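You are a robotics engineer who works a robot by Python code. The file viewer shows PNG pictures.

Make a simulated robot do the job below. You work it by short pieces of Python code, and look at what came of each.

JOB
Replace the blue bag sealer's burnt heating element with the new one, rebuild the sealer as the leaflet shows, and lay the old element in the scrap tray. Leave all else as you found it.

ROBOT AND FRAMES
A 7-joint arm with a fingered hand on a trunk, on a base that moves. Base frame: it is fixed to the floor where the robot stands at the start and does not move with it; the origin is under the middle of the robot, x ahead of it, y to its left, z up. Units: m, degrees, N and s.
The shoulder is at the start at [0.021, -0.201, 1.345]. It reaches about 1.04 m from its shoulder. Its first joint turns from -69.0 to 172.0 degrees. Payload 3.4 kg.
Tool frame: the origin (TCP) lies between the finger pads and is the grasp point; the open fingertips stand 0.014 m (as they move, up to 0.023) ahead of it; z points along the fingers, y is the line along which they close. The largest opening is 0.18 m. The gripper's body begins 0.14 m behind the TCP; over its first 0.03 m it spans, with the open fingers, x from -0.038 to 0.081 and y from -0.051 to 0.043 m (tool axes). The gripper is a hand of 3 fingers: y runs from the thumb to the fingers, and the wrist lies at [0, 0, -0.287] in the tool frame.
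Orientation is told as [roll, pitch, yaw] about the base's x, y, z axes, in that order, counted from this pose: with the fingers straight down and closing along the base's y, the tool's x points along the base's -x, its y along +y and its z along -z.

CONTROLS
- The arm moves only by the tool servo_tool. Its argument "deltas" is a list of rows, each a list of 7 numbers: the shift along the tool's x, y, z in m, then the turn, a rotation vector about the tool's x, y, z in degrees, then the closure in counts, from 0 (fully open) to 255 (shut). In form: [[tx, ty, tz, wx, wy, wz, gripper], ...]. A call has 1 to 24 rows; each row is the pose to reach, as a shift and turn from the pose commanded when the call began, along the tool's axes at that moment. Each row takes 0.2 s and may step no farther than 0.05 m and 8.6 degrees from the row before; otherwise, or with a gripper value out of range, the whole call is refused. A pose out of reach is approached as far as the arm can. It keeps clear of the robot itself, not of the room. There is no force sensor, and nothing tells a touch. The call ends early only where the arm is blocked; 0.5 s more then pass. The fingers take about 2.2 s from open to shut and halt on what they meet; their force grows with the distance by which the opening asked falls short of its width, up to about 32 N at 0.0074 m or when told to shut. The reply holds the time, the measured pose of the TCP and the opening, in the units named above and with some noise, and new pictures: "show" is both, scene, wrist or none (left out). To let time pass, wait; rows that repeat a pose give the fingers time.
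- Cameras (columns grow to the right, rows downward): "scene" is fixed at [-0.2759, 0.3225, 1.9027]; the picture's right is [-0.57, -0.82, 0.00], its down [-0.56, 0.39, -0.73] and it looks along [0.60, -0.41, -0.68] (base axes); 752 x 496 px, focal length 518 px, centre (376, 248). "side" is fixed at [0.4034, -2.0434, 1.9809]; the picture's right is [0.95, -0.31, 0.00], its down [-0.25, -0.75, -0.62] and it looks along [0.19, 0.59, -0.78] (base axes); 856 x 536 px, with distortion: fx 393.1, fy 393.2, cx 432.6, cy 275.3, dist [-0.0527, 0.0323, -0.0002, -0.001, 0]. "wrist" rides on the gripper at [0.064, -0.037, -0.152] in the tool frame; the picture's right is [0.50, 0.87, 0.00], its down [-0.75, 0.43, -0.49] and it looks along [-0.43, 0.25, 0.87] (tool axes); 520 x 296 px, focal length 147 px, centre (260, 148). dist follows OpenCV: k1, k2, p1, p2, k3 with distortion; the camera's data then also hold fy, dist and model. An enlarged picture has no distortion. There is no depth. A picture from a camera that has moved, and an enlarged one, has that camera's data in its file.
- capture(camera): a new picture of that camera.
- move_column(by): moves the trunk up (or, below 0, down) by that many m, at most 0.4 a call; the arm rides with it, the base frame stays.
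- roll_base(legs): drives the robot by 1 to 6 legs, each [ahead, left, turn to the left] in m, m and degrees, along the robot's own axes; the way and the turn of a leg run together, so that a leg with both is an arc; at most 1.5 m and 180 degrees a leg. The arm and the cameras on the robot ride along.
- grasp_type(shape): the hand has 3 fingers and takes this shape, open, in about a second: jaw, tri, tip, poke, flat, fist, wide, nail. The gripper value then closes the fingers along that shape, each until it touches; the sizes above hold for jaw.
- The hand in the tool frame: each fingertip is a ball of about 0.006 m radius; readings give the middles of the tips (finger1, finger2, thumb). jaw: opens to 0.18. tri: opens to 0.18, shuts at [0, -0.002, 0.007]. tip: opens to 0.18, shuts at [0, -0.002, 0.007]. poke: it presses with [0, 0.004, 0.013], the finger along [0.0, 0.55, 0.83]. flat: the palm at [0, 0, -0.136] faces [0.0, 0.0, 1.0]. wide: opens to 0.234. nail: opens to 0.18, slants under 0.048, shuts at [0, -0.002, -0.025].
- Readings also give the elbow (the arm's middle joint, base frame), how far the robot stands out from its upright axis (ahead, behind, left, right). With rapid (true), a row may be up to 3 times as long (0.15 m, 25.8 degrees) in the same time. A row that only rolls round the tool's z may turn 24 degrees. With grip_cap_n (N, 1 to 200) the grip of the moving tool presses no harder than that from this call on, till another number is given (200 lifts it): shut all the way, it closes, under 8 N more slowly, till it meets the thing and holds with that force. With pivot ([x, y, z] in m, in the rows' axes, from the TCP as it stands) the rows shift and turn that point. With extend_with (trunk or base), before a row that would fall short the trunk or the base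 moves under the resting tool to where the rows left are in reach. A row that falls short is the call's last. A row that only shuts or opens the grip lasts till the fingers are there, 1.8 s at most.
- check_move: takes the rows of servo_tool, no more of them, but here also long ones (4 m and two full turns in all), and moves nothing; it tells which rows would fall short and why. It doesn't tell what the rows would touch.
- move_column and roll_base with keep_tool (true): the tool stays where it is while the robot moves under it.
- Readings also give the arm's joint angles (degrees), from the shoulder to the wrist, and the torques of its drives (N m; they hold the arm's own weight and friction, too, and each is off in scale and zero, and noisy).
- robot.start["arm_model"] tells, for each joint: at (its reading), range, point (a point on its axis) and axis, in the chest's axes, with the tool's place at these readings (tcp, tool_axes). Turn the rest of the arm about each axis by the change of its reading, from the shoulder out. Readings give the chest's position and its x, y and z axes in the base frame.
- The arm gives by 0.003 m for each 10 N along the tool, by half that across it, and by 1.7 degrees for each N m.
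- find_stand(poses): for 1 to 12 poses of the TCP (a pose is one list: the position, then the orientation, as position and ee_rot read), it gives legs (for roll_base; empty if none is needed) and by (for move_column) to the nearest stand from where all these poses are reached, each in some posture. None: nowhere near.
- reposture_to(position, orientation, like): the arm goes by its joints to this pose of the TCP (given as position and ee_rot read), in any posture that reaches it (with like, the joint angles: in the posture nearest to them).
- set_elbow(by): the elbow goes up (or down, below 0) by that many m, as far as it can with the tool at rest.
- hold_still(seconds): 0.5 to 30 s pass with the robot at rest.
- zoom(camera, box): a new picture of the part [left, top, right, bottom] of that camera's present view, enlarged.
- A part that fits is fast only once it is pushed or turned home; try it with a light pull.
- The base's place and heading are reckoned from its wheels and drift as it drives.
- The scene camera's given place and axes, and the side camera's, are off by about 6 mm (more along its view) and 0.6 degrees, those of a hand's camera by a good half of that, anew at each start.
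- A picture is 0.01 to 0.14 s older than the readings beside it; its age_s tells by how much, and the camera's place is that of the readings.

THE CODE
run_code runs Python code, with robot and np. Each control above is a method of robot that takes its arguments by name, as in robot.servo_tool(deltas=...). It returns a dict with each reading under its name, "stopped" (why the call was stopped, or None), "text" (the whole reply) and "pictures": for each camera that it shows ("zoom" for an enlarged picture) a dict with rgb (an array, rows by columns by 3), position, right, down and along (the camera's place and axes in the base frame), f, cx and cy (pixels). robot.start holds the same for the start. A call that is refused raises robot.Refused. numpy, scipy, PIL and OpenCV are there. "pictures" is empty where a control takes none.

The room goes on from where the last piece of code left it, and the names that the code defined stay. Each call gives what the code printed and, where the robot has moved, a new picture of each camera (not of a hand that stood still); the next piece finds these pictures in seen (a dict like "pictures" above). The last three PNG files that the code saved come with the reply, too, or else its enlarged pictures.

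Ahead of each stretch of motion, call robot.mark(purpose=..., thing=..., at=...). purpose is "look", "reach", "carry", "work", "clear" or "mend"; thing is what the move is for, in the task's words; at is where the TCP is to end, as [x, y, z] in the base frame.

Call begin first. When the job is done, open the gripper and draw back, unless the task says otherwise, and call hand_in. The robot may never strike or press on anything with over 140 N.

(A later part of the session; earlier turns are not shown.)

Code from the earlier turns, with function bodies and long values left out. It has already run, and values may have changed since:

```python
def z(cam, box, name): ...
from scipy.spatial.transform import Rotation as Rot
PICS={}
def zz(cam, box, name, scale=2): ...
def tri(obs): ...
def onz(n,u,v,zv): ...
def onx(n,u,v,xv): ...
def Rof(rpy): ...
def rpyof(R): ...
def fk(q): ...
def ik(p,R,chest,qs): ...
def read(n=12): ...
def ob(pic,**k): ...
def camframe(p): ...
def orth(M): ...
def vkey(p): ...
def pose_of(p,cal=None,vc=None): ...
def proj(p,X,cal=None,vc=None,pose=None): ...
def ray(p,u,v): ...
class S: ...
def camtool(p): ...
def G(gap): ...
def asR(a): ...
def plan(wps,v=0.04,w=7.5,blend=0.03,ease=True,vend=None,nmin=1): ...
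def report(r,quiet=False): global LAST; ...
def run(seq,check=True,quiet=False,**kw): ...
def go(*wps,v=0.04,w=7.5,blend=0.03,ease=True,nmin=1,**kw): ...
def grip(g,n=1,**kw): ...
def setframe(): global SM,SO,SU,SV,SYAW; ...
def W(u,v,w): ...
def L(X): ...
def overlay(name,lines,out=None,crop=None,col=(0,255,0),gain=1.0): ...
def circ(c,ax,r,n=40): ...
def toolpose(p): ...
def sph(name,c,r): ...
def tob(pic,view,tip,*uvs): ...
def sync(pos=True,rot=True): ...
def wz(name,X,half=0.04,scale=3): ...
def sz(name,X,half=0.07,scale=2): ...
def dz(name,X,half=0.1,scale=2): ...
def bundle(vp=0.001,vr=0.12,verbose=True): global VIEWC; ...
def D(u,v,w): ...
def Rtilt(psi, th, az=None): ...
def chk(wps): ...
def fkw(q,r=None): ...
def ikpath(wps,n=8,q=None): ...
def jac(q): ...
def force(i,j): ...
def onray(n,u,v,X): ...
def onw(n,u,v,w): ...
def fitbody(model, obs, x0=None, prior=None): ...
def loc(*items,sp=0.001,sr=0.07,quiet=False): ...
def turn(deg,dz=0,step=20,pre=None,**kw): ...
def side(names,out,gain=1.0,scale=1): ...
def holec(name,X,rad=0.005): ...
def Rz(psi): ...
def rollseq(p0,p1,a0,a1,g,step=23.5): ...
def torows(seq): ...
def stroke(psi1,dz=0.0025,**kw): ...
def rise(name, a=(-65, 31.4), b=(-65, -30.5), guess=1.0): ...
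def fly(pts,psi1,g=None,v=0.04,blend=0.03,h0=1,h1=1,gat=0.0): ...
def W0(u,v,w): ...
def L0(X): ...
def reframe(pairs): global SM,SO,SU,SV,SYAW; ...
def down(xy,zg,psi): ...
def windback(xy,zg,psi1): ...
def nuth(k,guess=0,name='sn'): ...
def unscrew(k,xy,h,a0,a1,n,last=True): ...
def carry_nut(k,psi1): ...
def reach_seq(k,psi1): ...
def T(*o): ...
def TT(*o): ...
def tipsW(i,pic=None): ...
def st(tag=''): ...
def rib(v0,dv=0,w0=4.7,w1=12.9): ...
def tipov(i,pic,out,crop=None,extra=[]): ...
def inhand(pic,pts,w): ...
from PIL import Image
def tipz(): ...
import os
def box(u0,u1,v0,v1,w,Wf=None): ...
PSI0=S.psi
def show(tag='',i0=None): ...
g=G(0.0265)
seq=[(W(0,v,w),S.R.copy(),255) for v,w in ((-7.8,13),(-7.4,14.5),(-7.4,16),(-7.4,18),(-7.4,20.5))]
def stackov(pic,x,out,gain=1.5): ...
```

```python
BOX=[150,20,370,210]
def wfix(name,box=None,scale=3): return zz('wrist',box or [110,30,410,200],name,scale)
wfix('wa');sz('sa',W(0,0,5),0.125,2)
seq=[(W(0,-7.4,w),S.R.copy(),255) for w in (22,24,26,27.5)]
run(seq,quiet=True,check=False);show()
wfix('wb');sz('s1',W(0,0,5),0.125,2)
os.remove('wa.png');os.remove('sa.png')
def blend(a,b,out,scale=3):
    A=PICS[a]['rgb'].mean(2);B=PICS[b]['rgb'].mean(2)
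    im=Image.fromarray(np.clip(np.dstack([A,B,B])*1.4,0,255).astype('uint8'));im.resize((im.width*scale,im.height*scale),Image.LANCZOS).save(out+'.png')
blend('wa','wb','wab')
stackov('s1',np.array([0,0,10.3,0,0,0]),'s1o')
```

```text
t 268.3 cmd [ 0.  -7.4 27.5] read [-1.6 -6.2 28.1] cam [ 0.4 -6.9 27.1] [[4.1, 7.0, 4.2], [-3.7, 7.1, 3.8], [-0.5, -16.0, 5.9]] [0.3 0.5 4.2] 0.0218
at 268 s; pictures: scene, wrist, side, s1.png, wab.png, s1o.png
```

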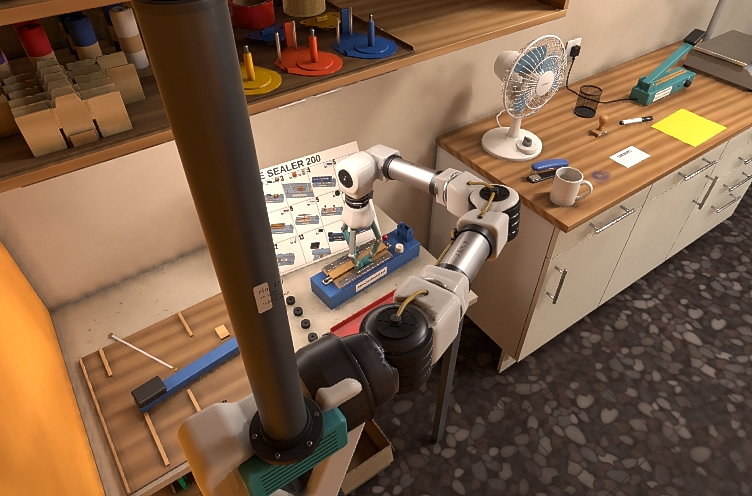

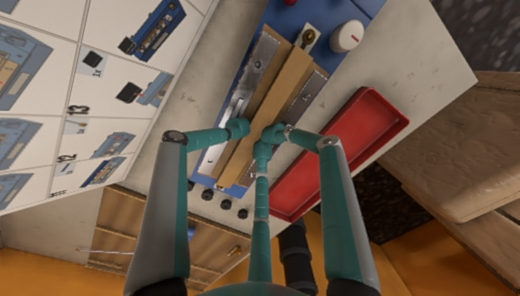

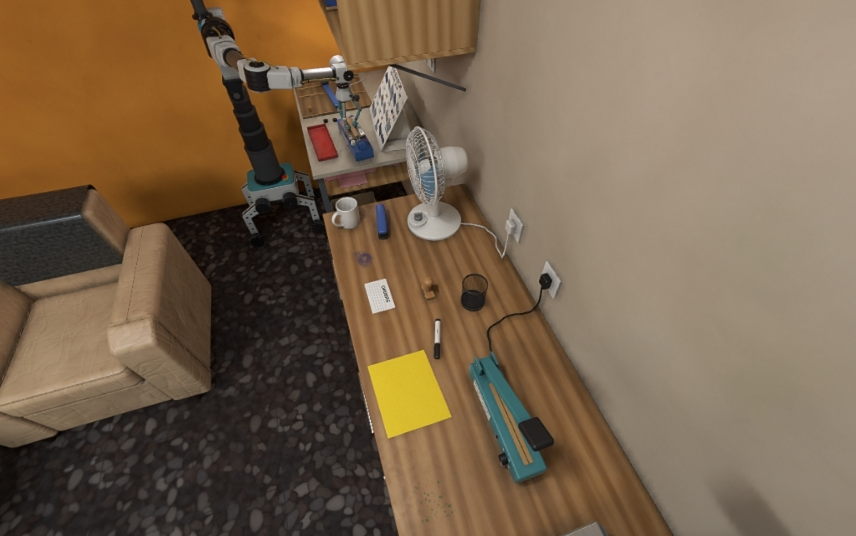

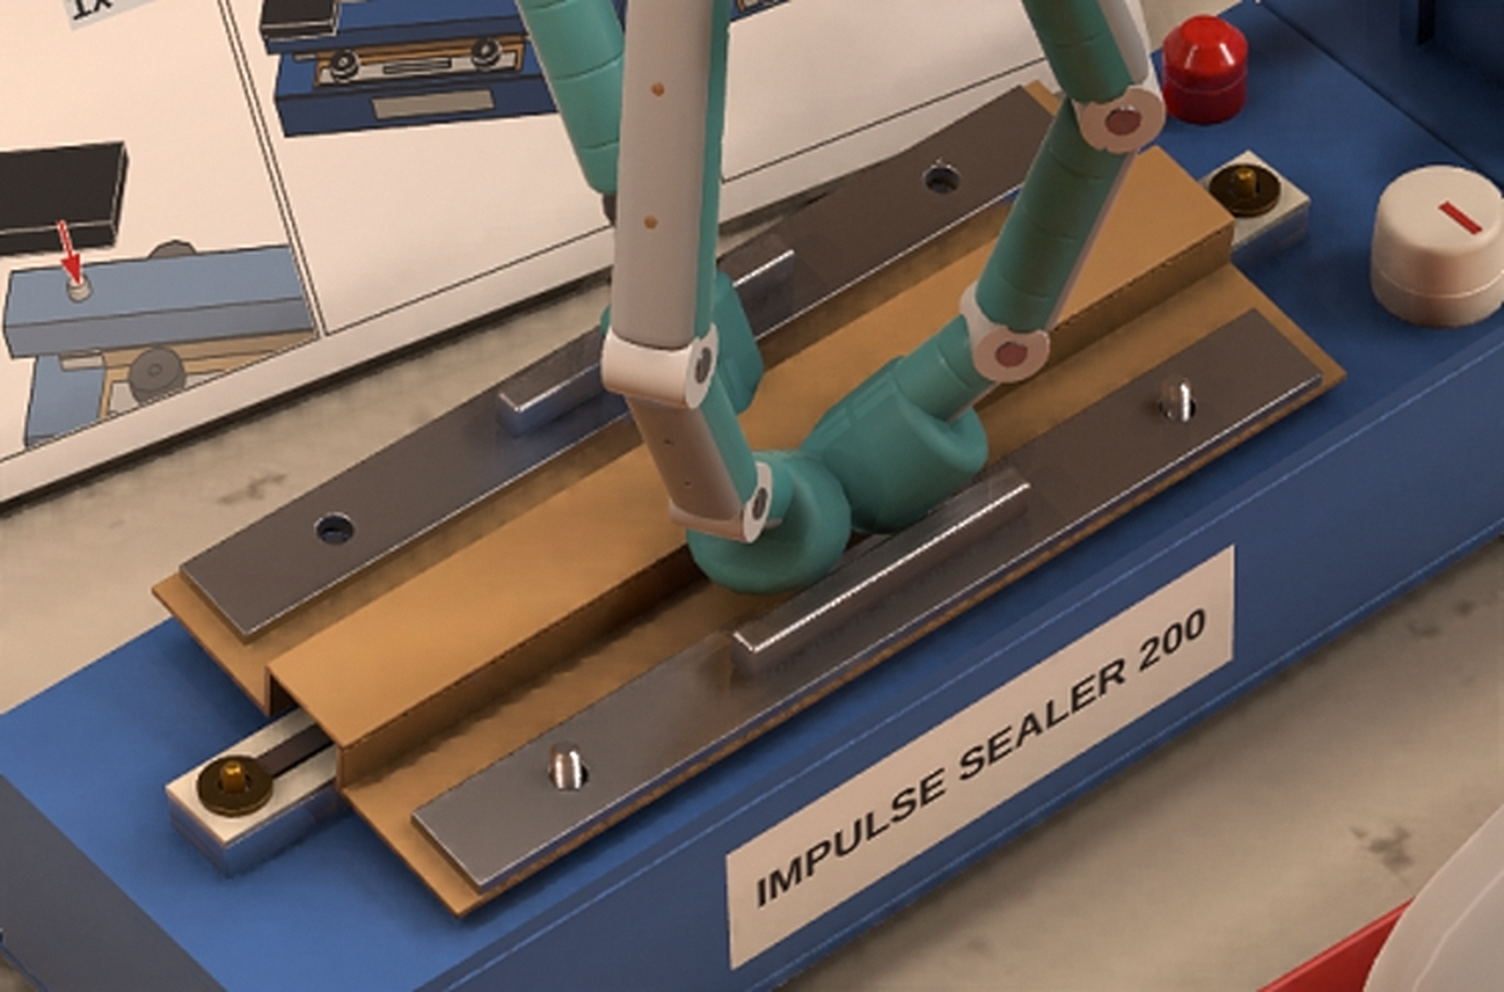

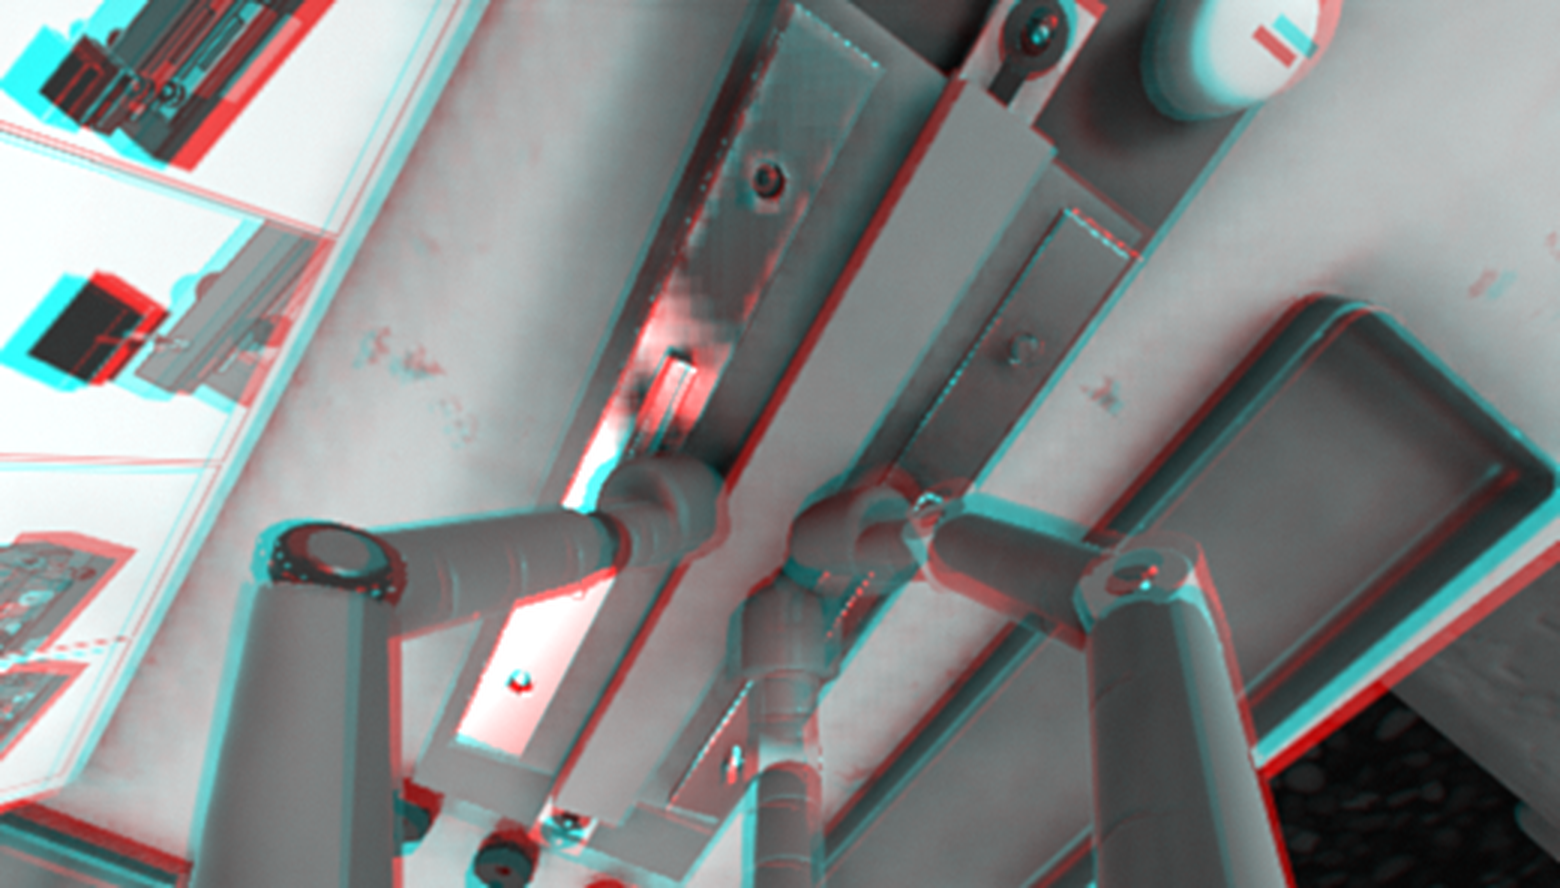

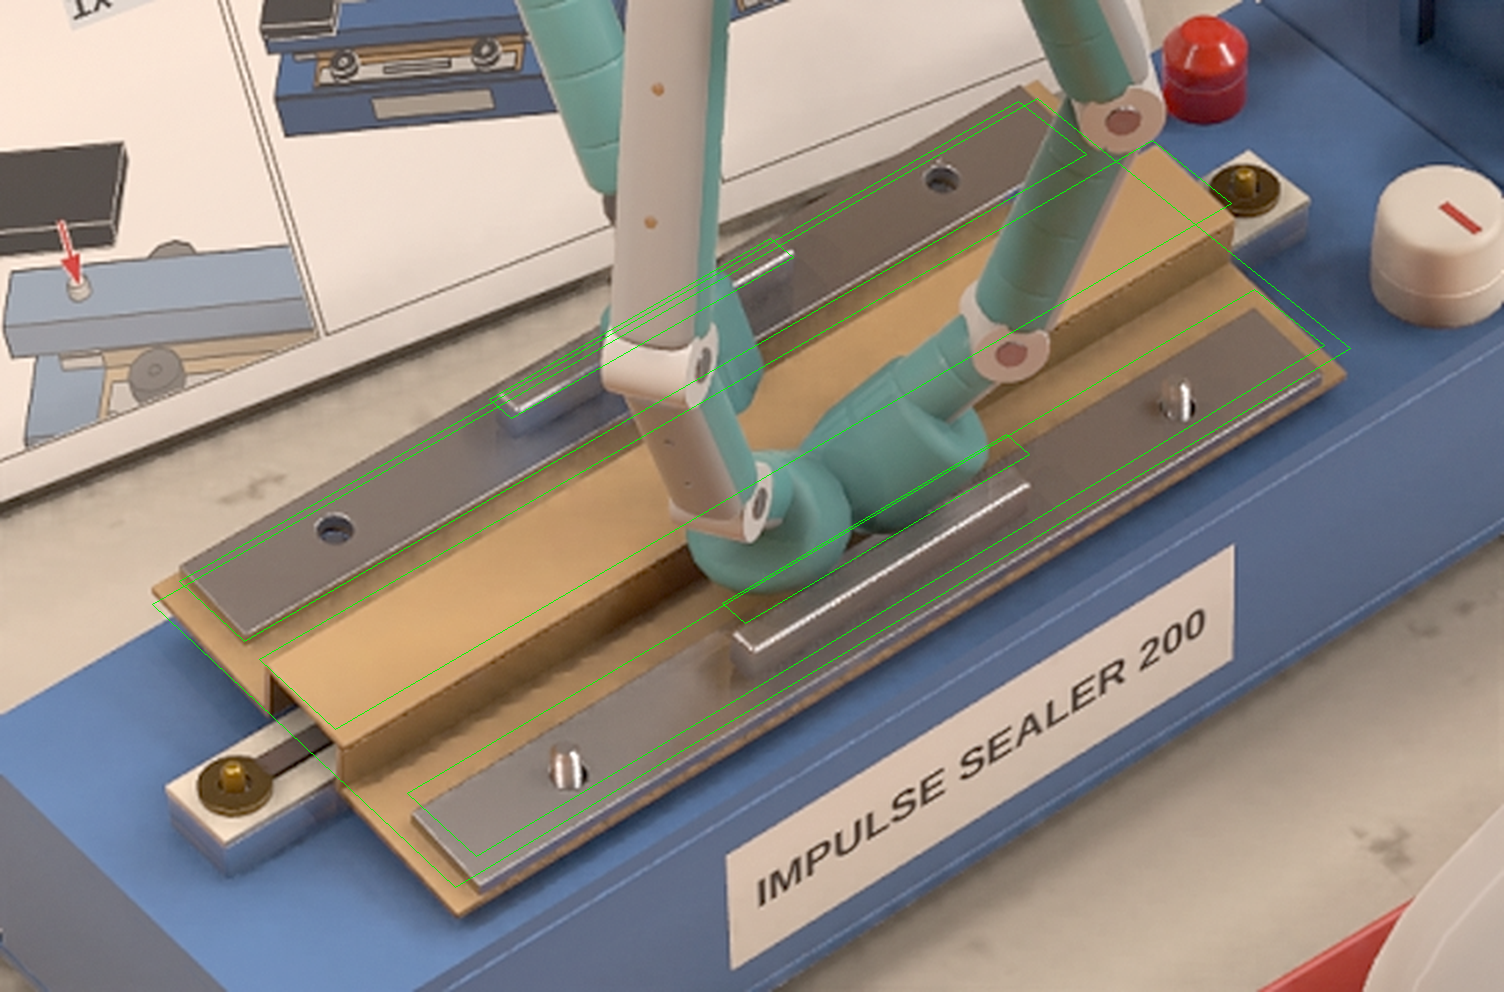

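```python
wz('w1',W(0,0,20),0.05,3);dz('d1',W(0,0,15),0.07,2)
STK={'cBL':(-95,41,1.7),'cFL':(-95,-41,1.7),'cFR':(95,-41,1.7),'cBR':(95,41,1.7),'rBL':(-95,10.2,13.3),'rFL':(-95,-10.2,13.3),'rFR':(95,-10.2,13.3),'rBR':(95,10.2,13.3)}
x=fitbody(STK,[('s1','cBL',152,591),('s1','cFL',461,914),('s1','cFR',1345,375),('s1','cBR',1035,82),('s1','rBL',268,667),('s1','rFL',345,747),('s1','rFR',1235,221)],prior=([0,0,9,7,0,0],[1,1,5,5,2,0.5]))
stackov('w1',x,'w1o');stackov('d1',x,'d1o')
R=Rot.from_rotvec(np.radians(x[3:])).as_matrix()
tw=tipov(-1,'w1','w1t');print(tw,[(R.T@(np.array(t)-x[:3])).round(1).tolist() for t in tw])
```

```text
fit [-0.02  0.2   8.89  7.58  0.31  0.39] sd [0.57 0.74 0.94 0.37 0.17 0.12] res [ 1. -1. -0.  1.  1.  0. -0.  1. -0. -1. -0.  0. -1. -2.]
[[4.5, -13.8, 22.9], [-3.3, -14.0, 23.3], [-0.2, 9.1, 21.1]] [[4.4, -12.1, 15.8], [-3.4, -12.1, 16.1], [-0.2, 10.4, 10.9]]
at 268 s; pictures: w1o.png, d1o.png, w1t.png
```

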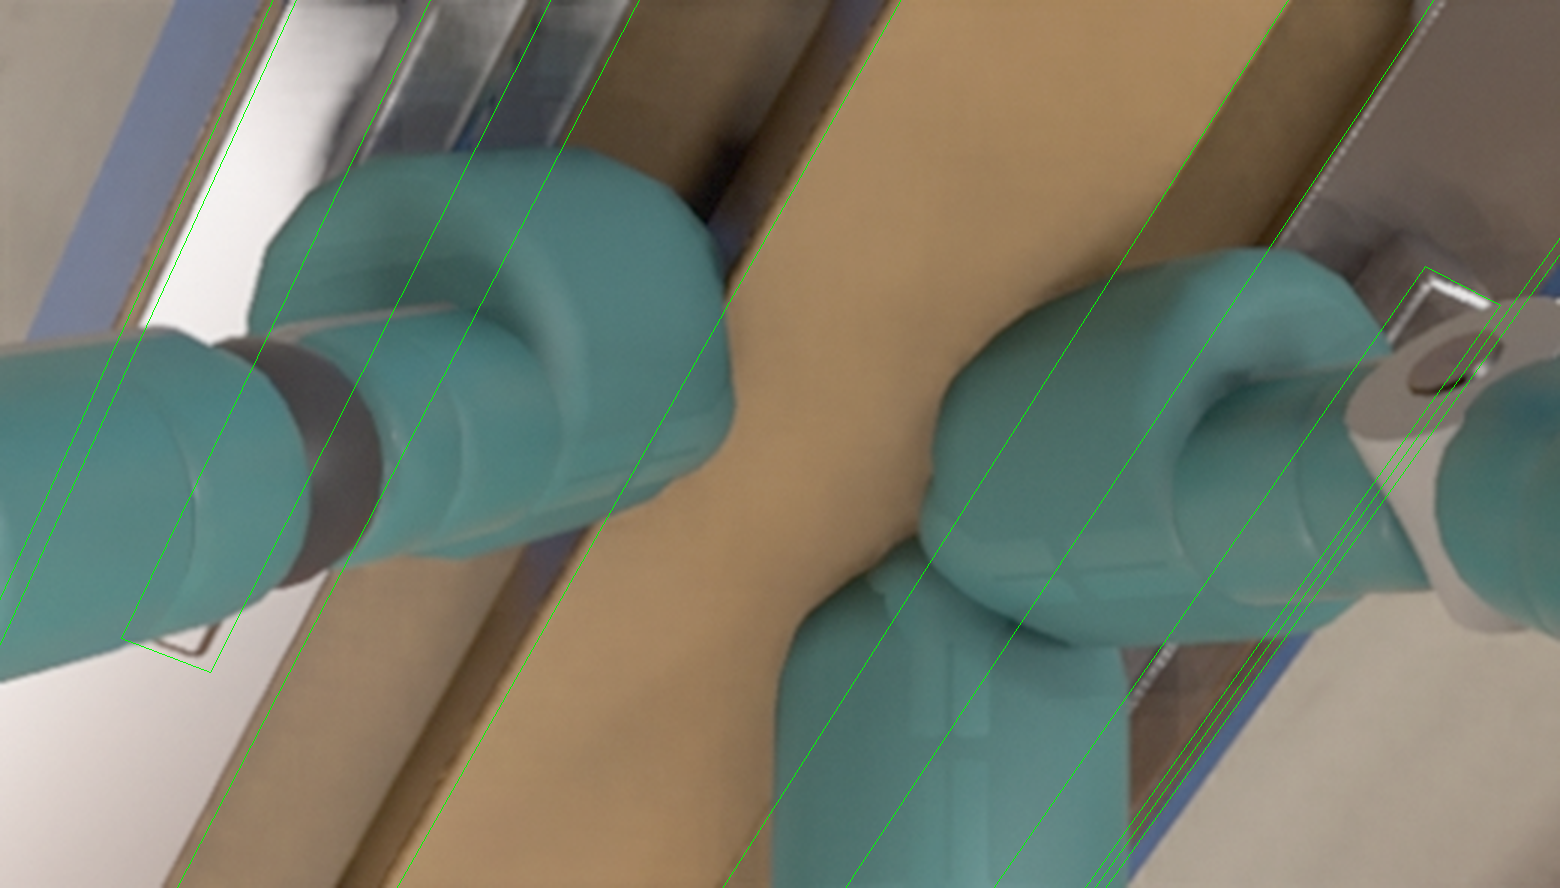

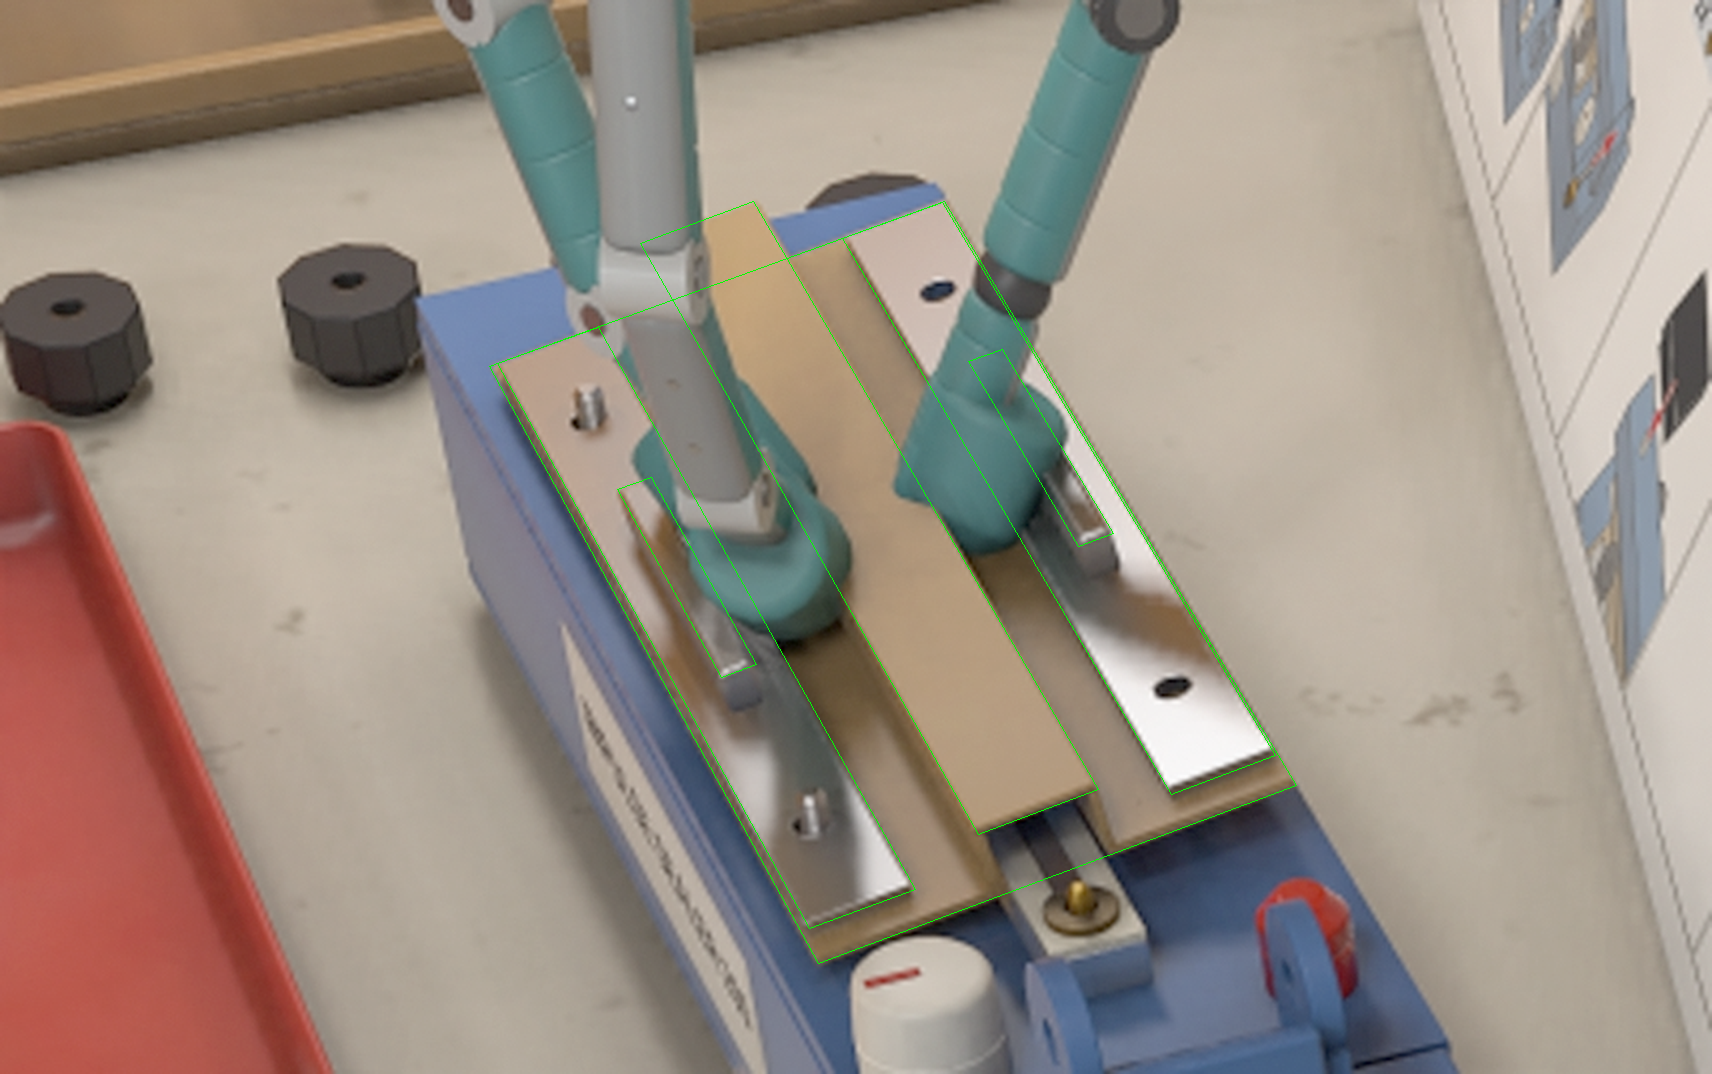

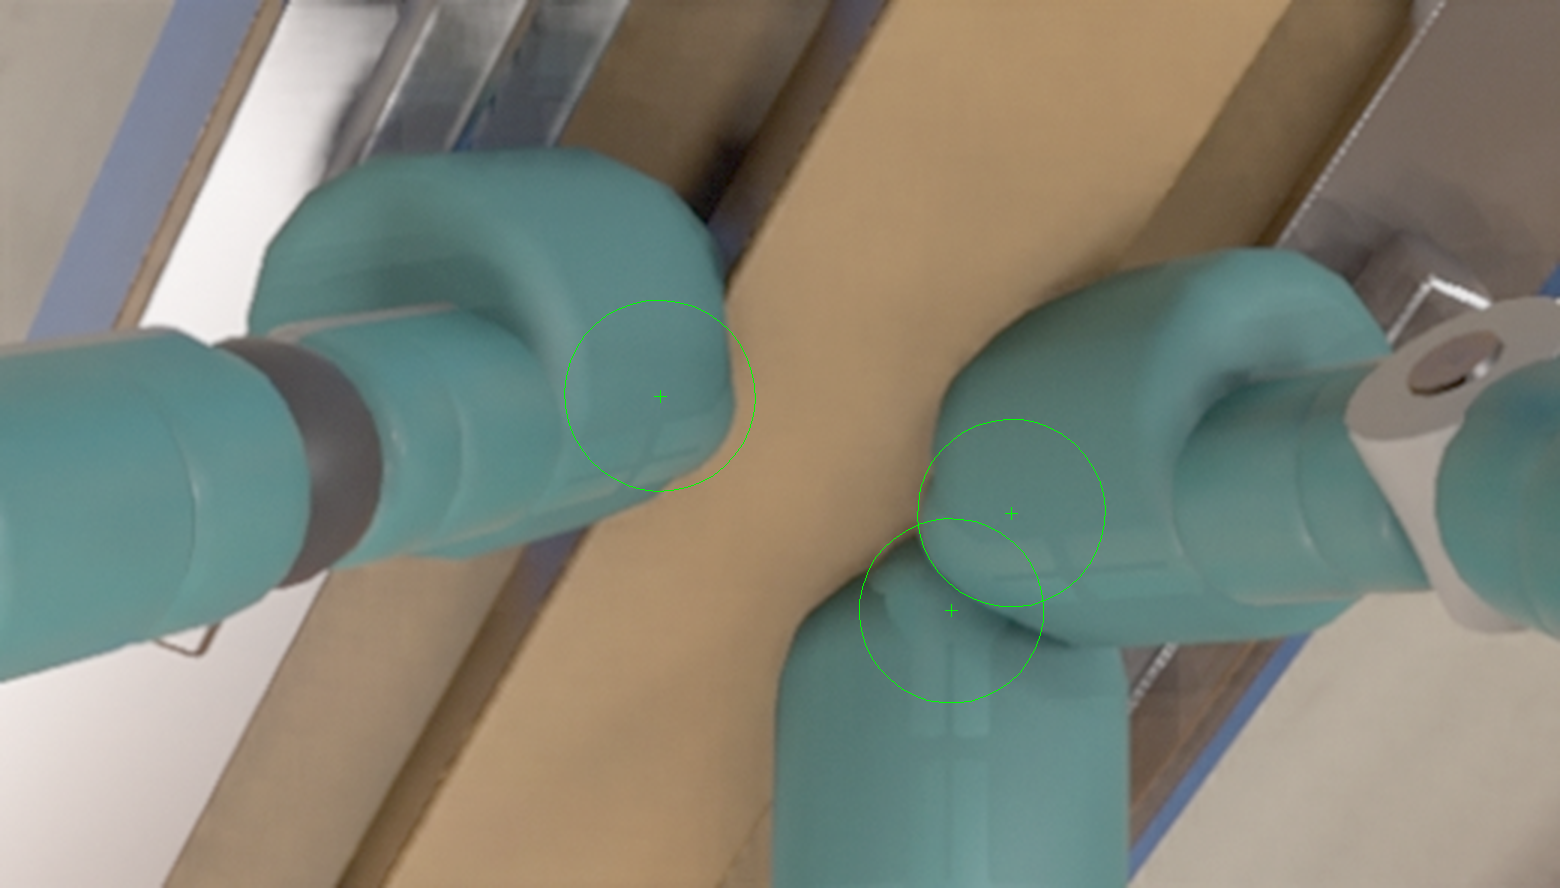

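```python
def Ru(t,psi=None): return Rot.from_rotvec(np.radians(t)*SU).as_matrix()@Rz(PSI0 if psi is None else psi)
robot.mark(purpose='mend',thing='cover with the clamp bars',at=[float(x) for x in W(0,-6.9,12.8)])
run([(W(0,-7.2,w),S.R.copy(),255) for w in (24.5,21,18.5)],quiet=True,check=False,grip_cap_n=7);show()
g=G(0.0265)
run([(W(0,-7.0,18.0),Ru(1),g),(W(0,-6.8,17.0),Ru(2.5),g),(W(0,-6.8,15),Ru(4),g),(W(0,-6.9,13.2),Ru(4.5),g)],quiet=True,check=False,grip_cap_n=1.5);show()
wz('w1',W(0,0,10),0.06,3);sz('s1',W(0,0,5),0.125,2)
stackov('s1',np.zeros(6),'s1o');print(tipov(-1,'w1','w1t'))
```

```text
t 269.8 cmd [ 0.  -7.2 18.5] read [-1.5 -5.1 18.3] cam [-1.1 -6.1 19. ] [[5.2, 7.5, 4.3], [-4.7, 6.6, 4.1], [0.3, -18.2, 7.4]] [ 0.1 -0.8  0.6] 0.0219
 t 271.1 cmd [ 0.  -6.9 13.2] read [-1.1 -7.5 14.5] cam [ 1.  -8.  14.4] [[7.8, 8.3, 3.8], [-6.7, 8.1, 3.6], [0.2, -21.3, 6.8]] [-0.2  0.2 -2. ] 0.0256
[[8.8, -15.9, 9.9], [-5.7, -15.8, 10.1], [1.1, 13.8, 9.2]]
at 271 s; pictures: scene, wrist, side, s1.png, s1o.png, w1t.png
```

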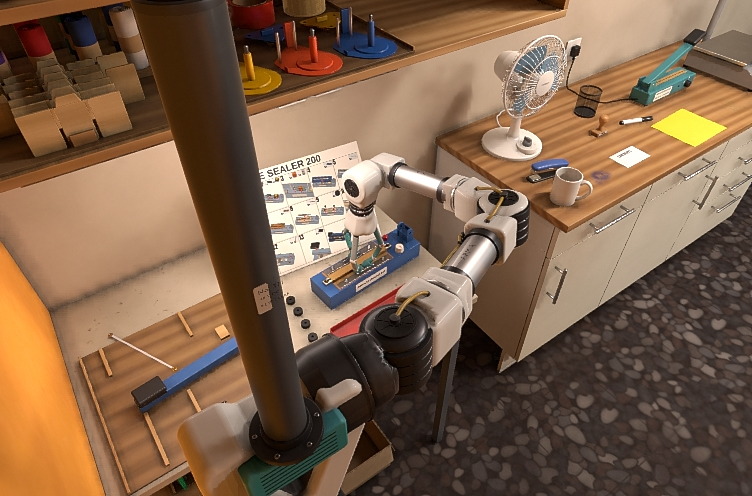

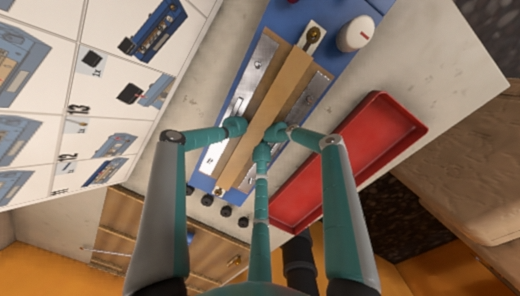

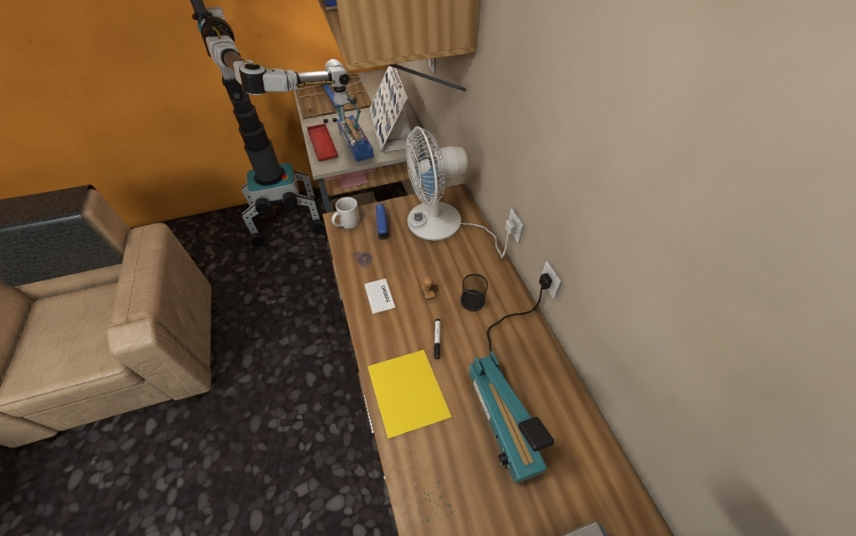

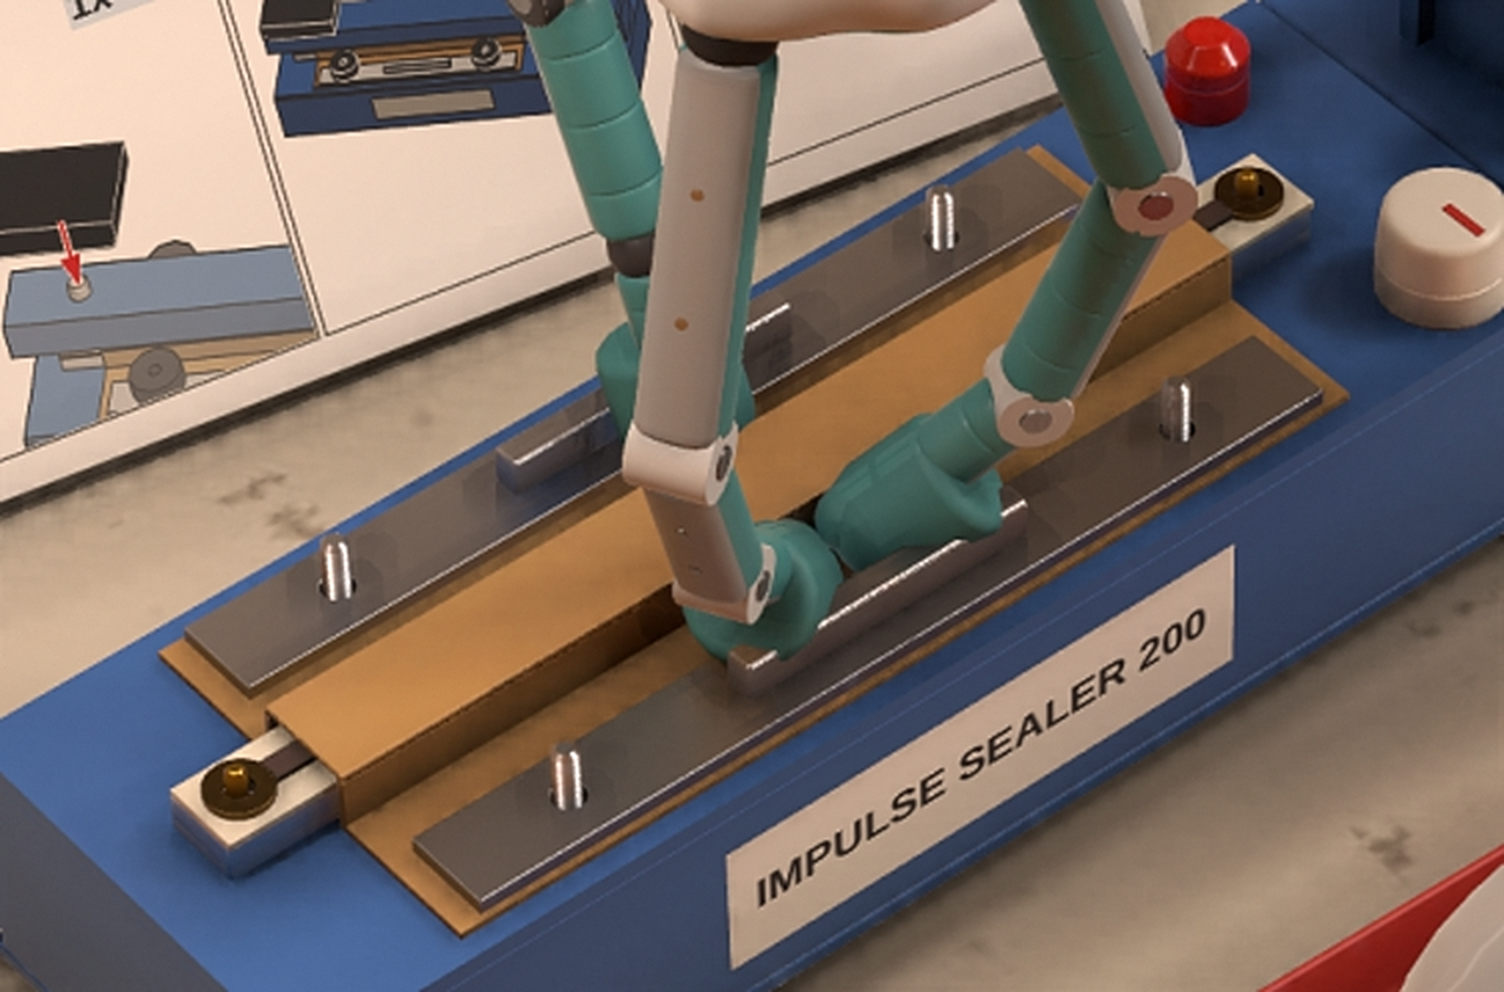

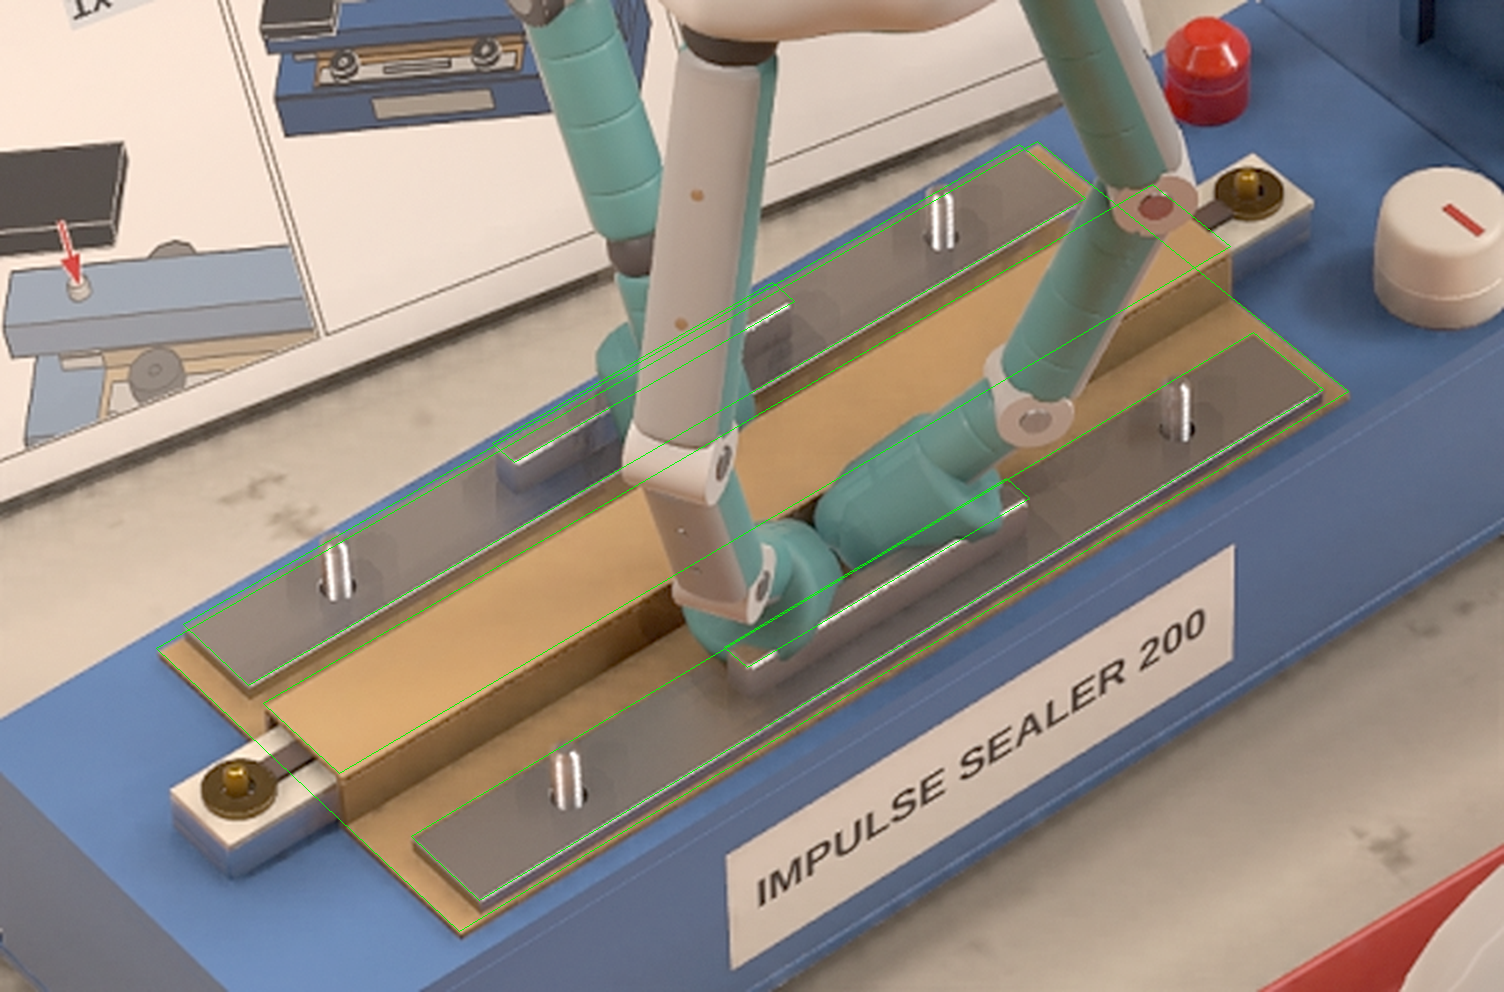

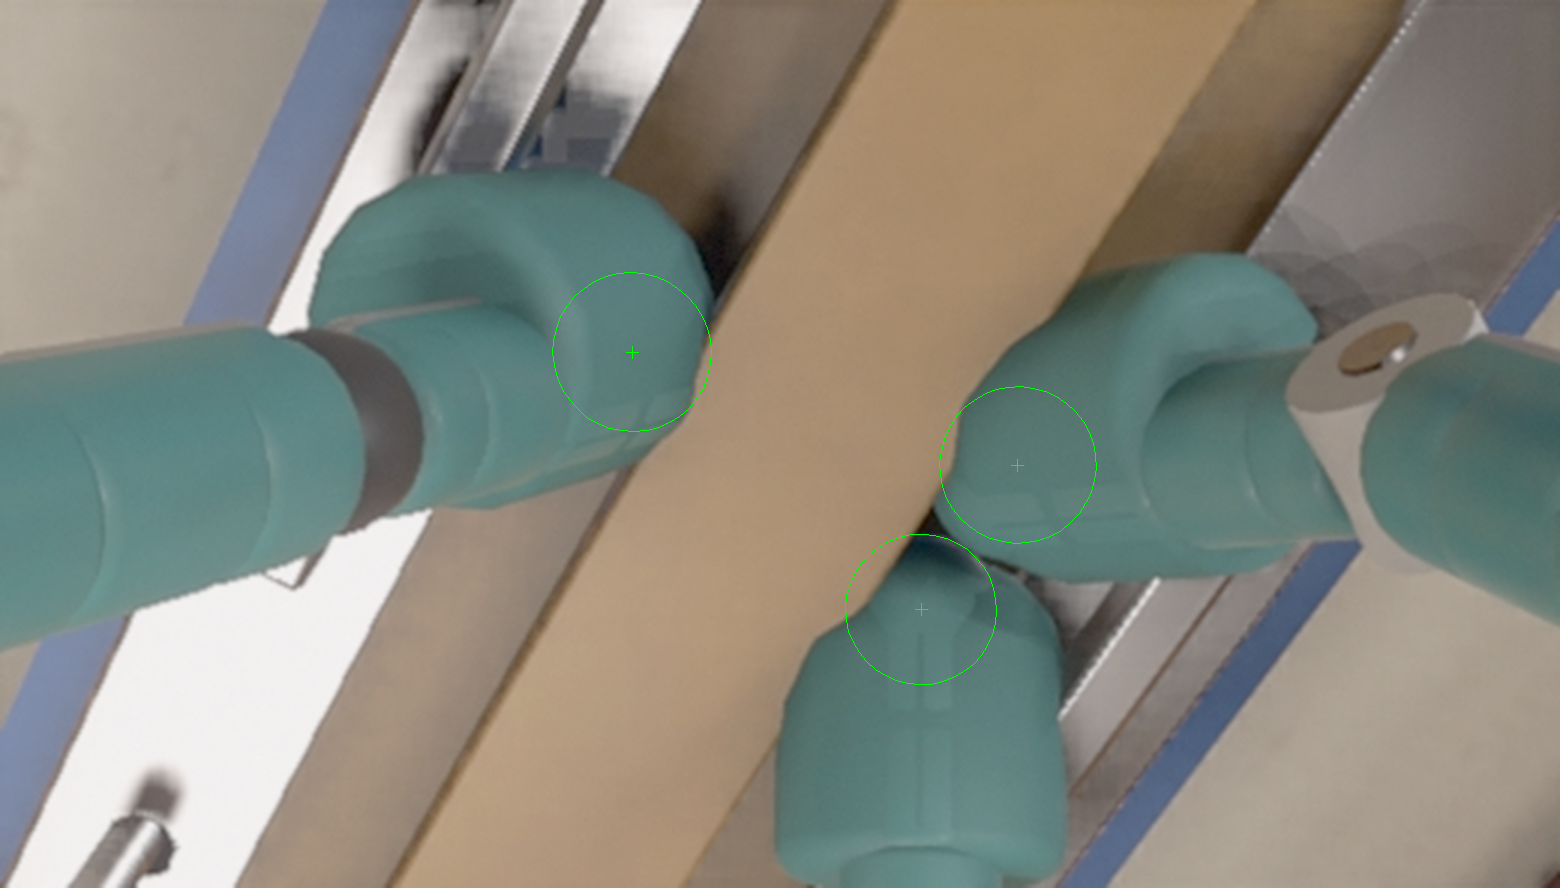

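```python
print(PICS['s3']['rgb'].shape,PICS['s1']['rgb'].shape,PICS['s3']['cx'],PICS['s1']['cx'],PICS['s3']['cy'],PICS['s1']['cy'])
blend('s3','s1','sab',2)
sz('s4',W(0,0,5),0.125,2);blend('s1','s4','sab2',2)
```

```text
(496, 752, 3) (496, 752, 3) 528.9 528.9 119.9 119.9
at 271 s; pictures: sab.png, s4.png, sab2.png
```

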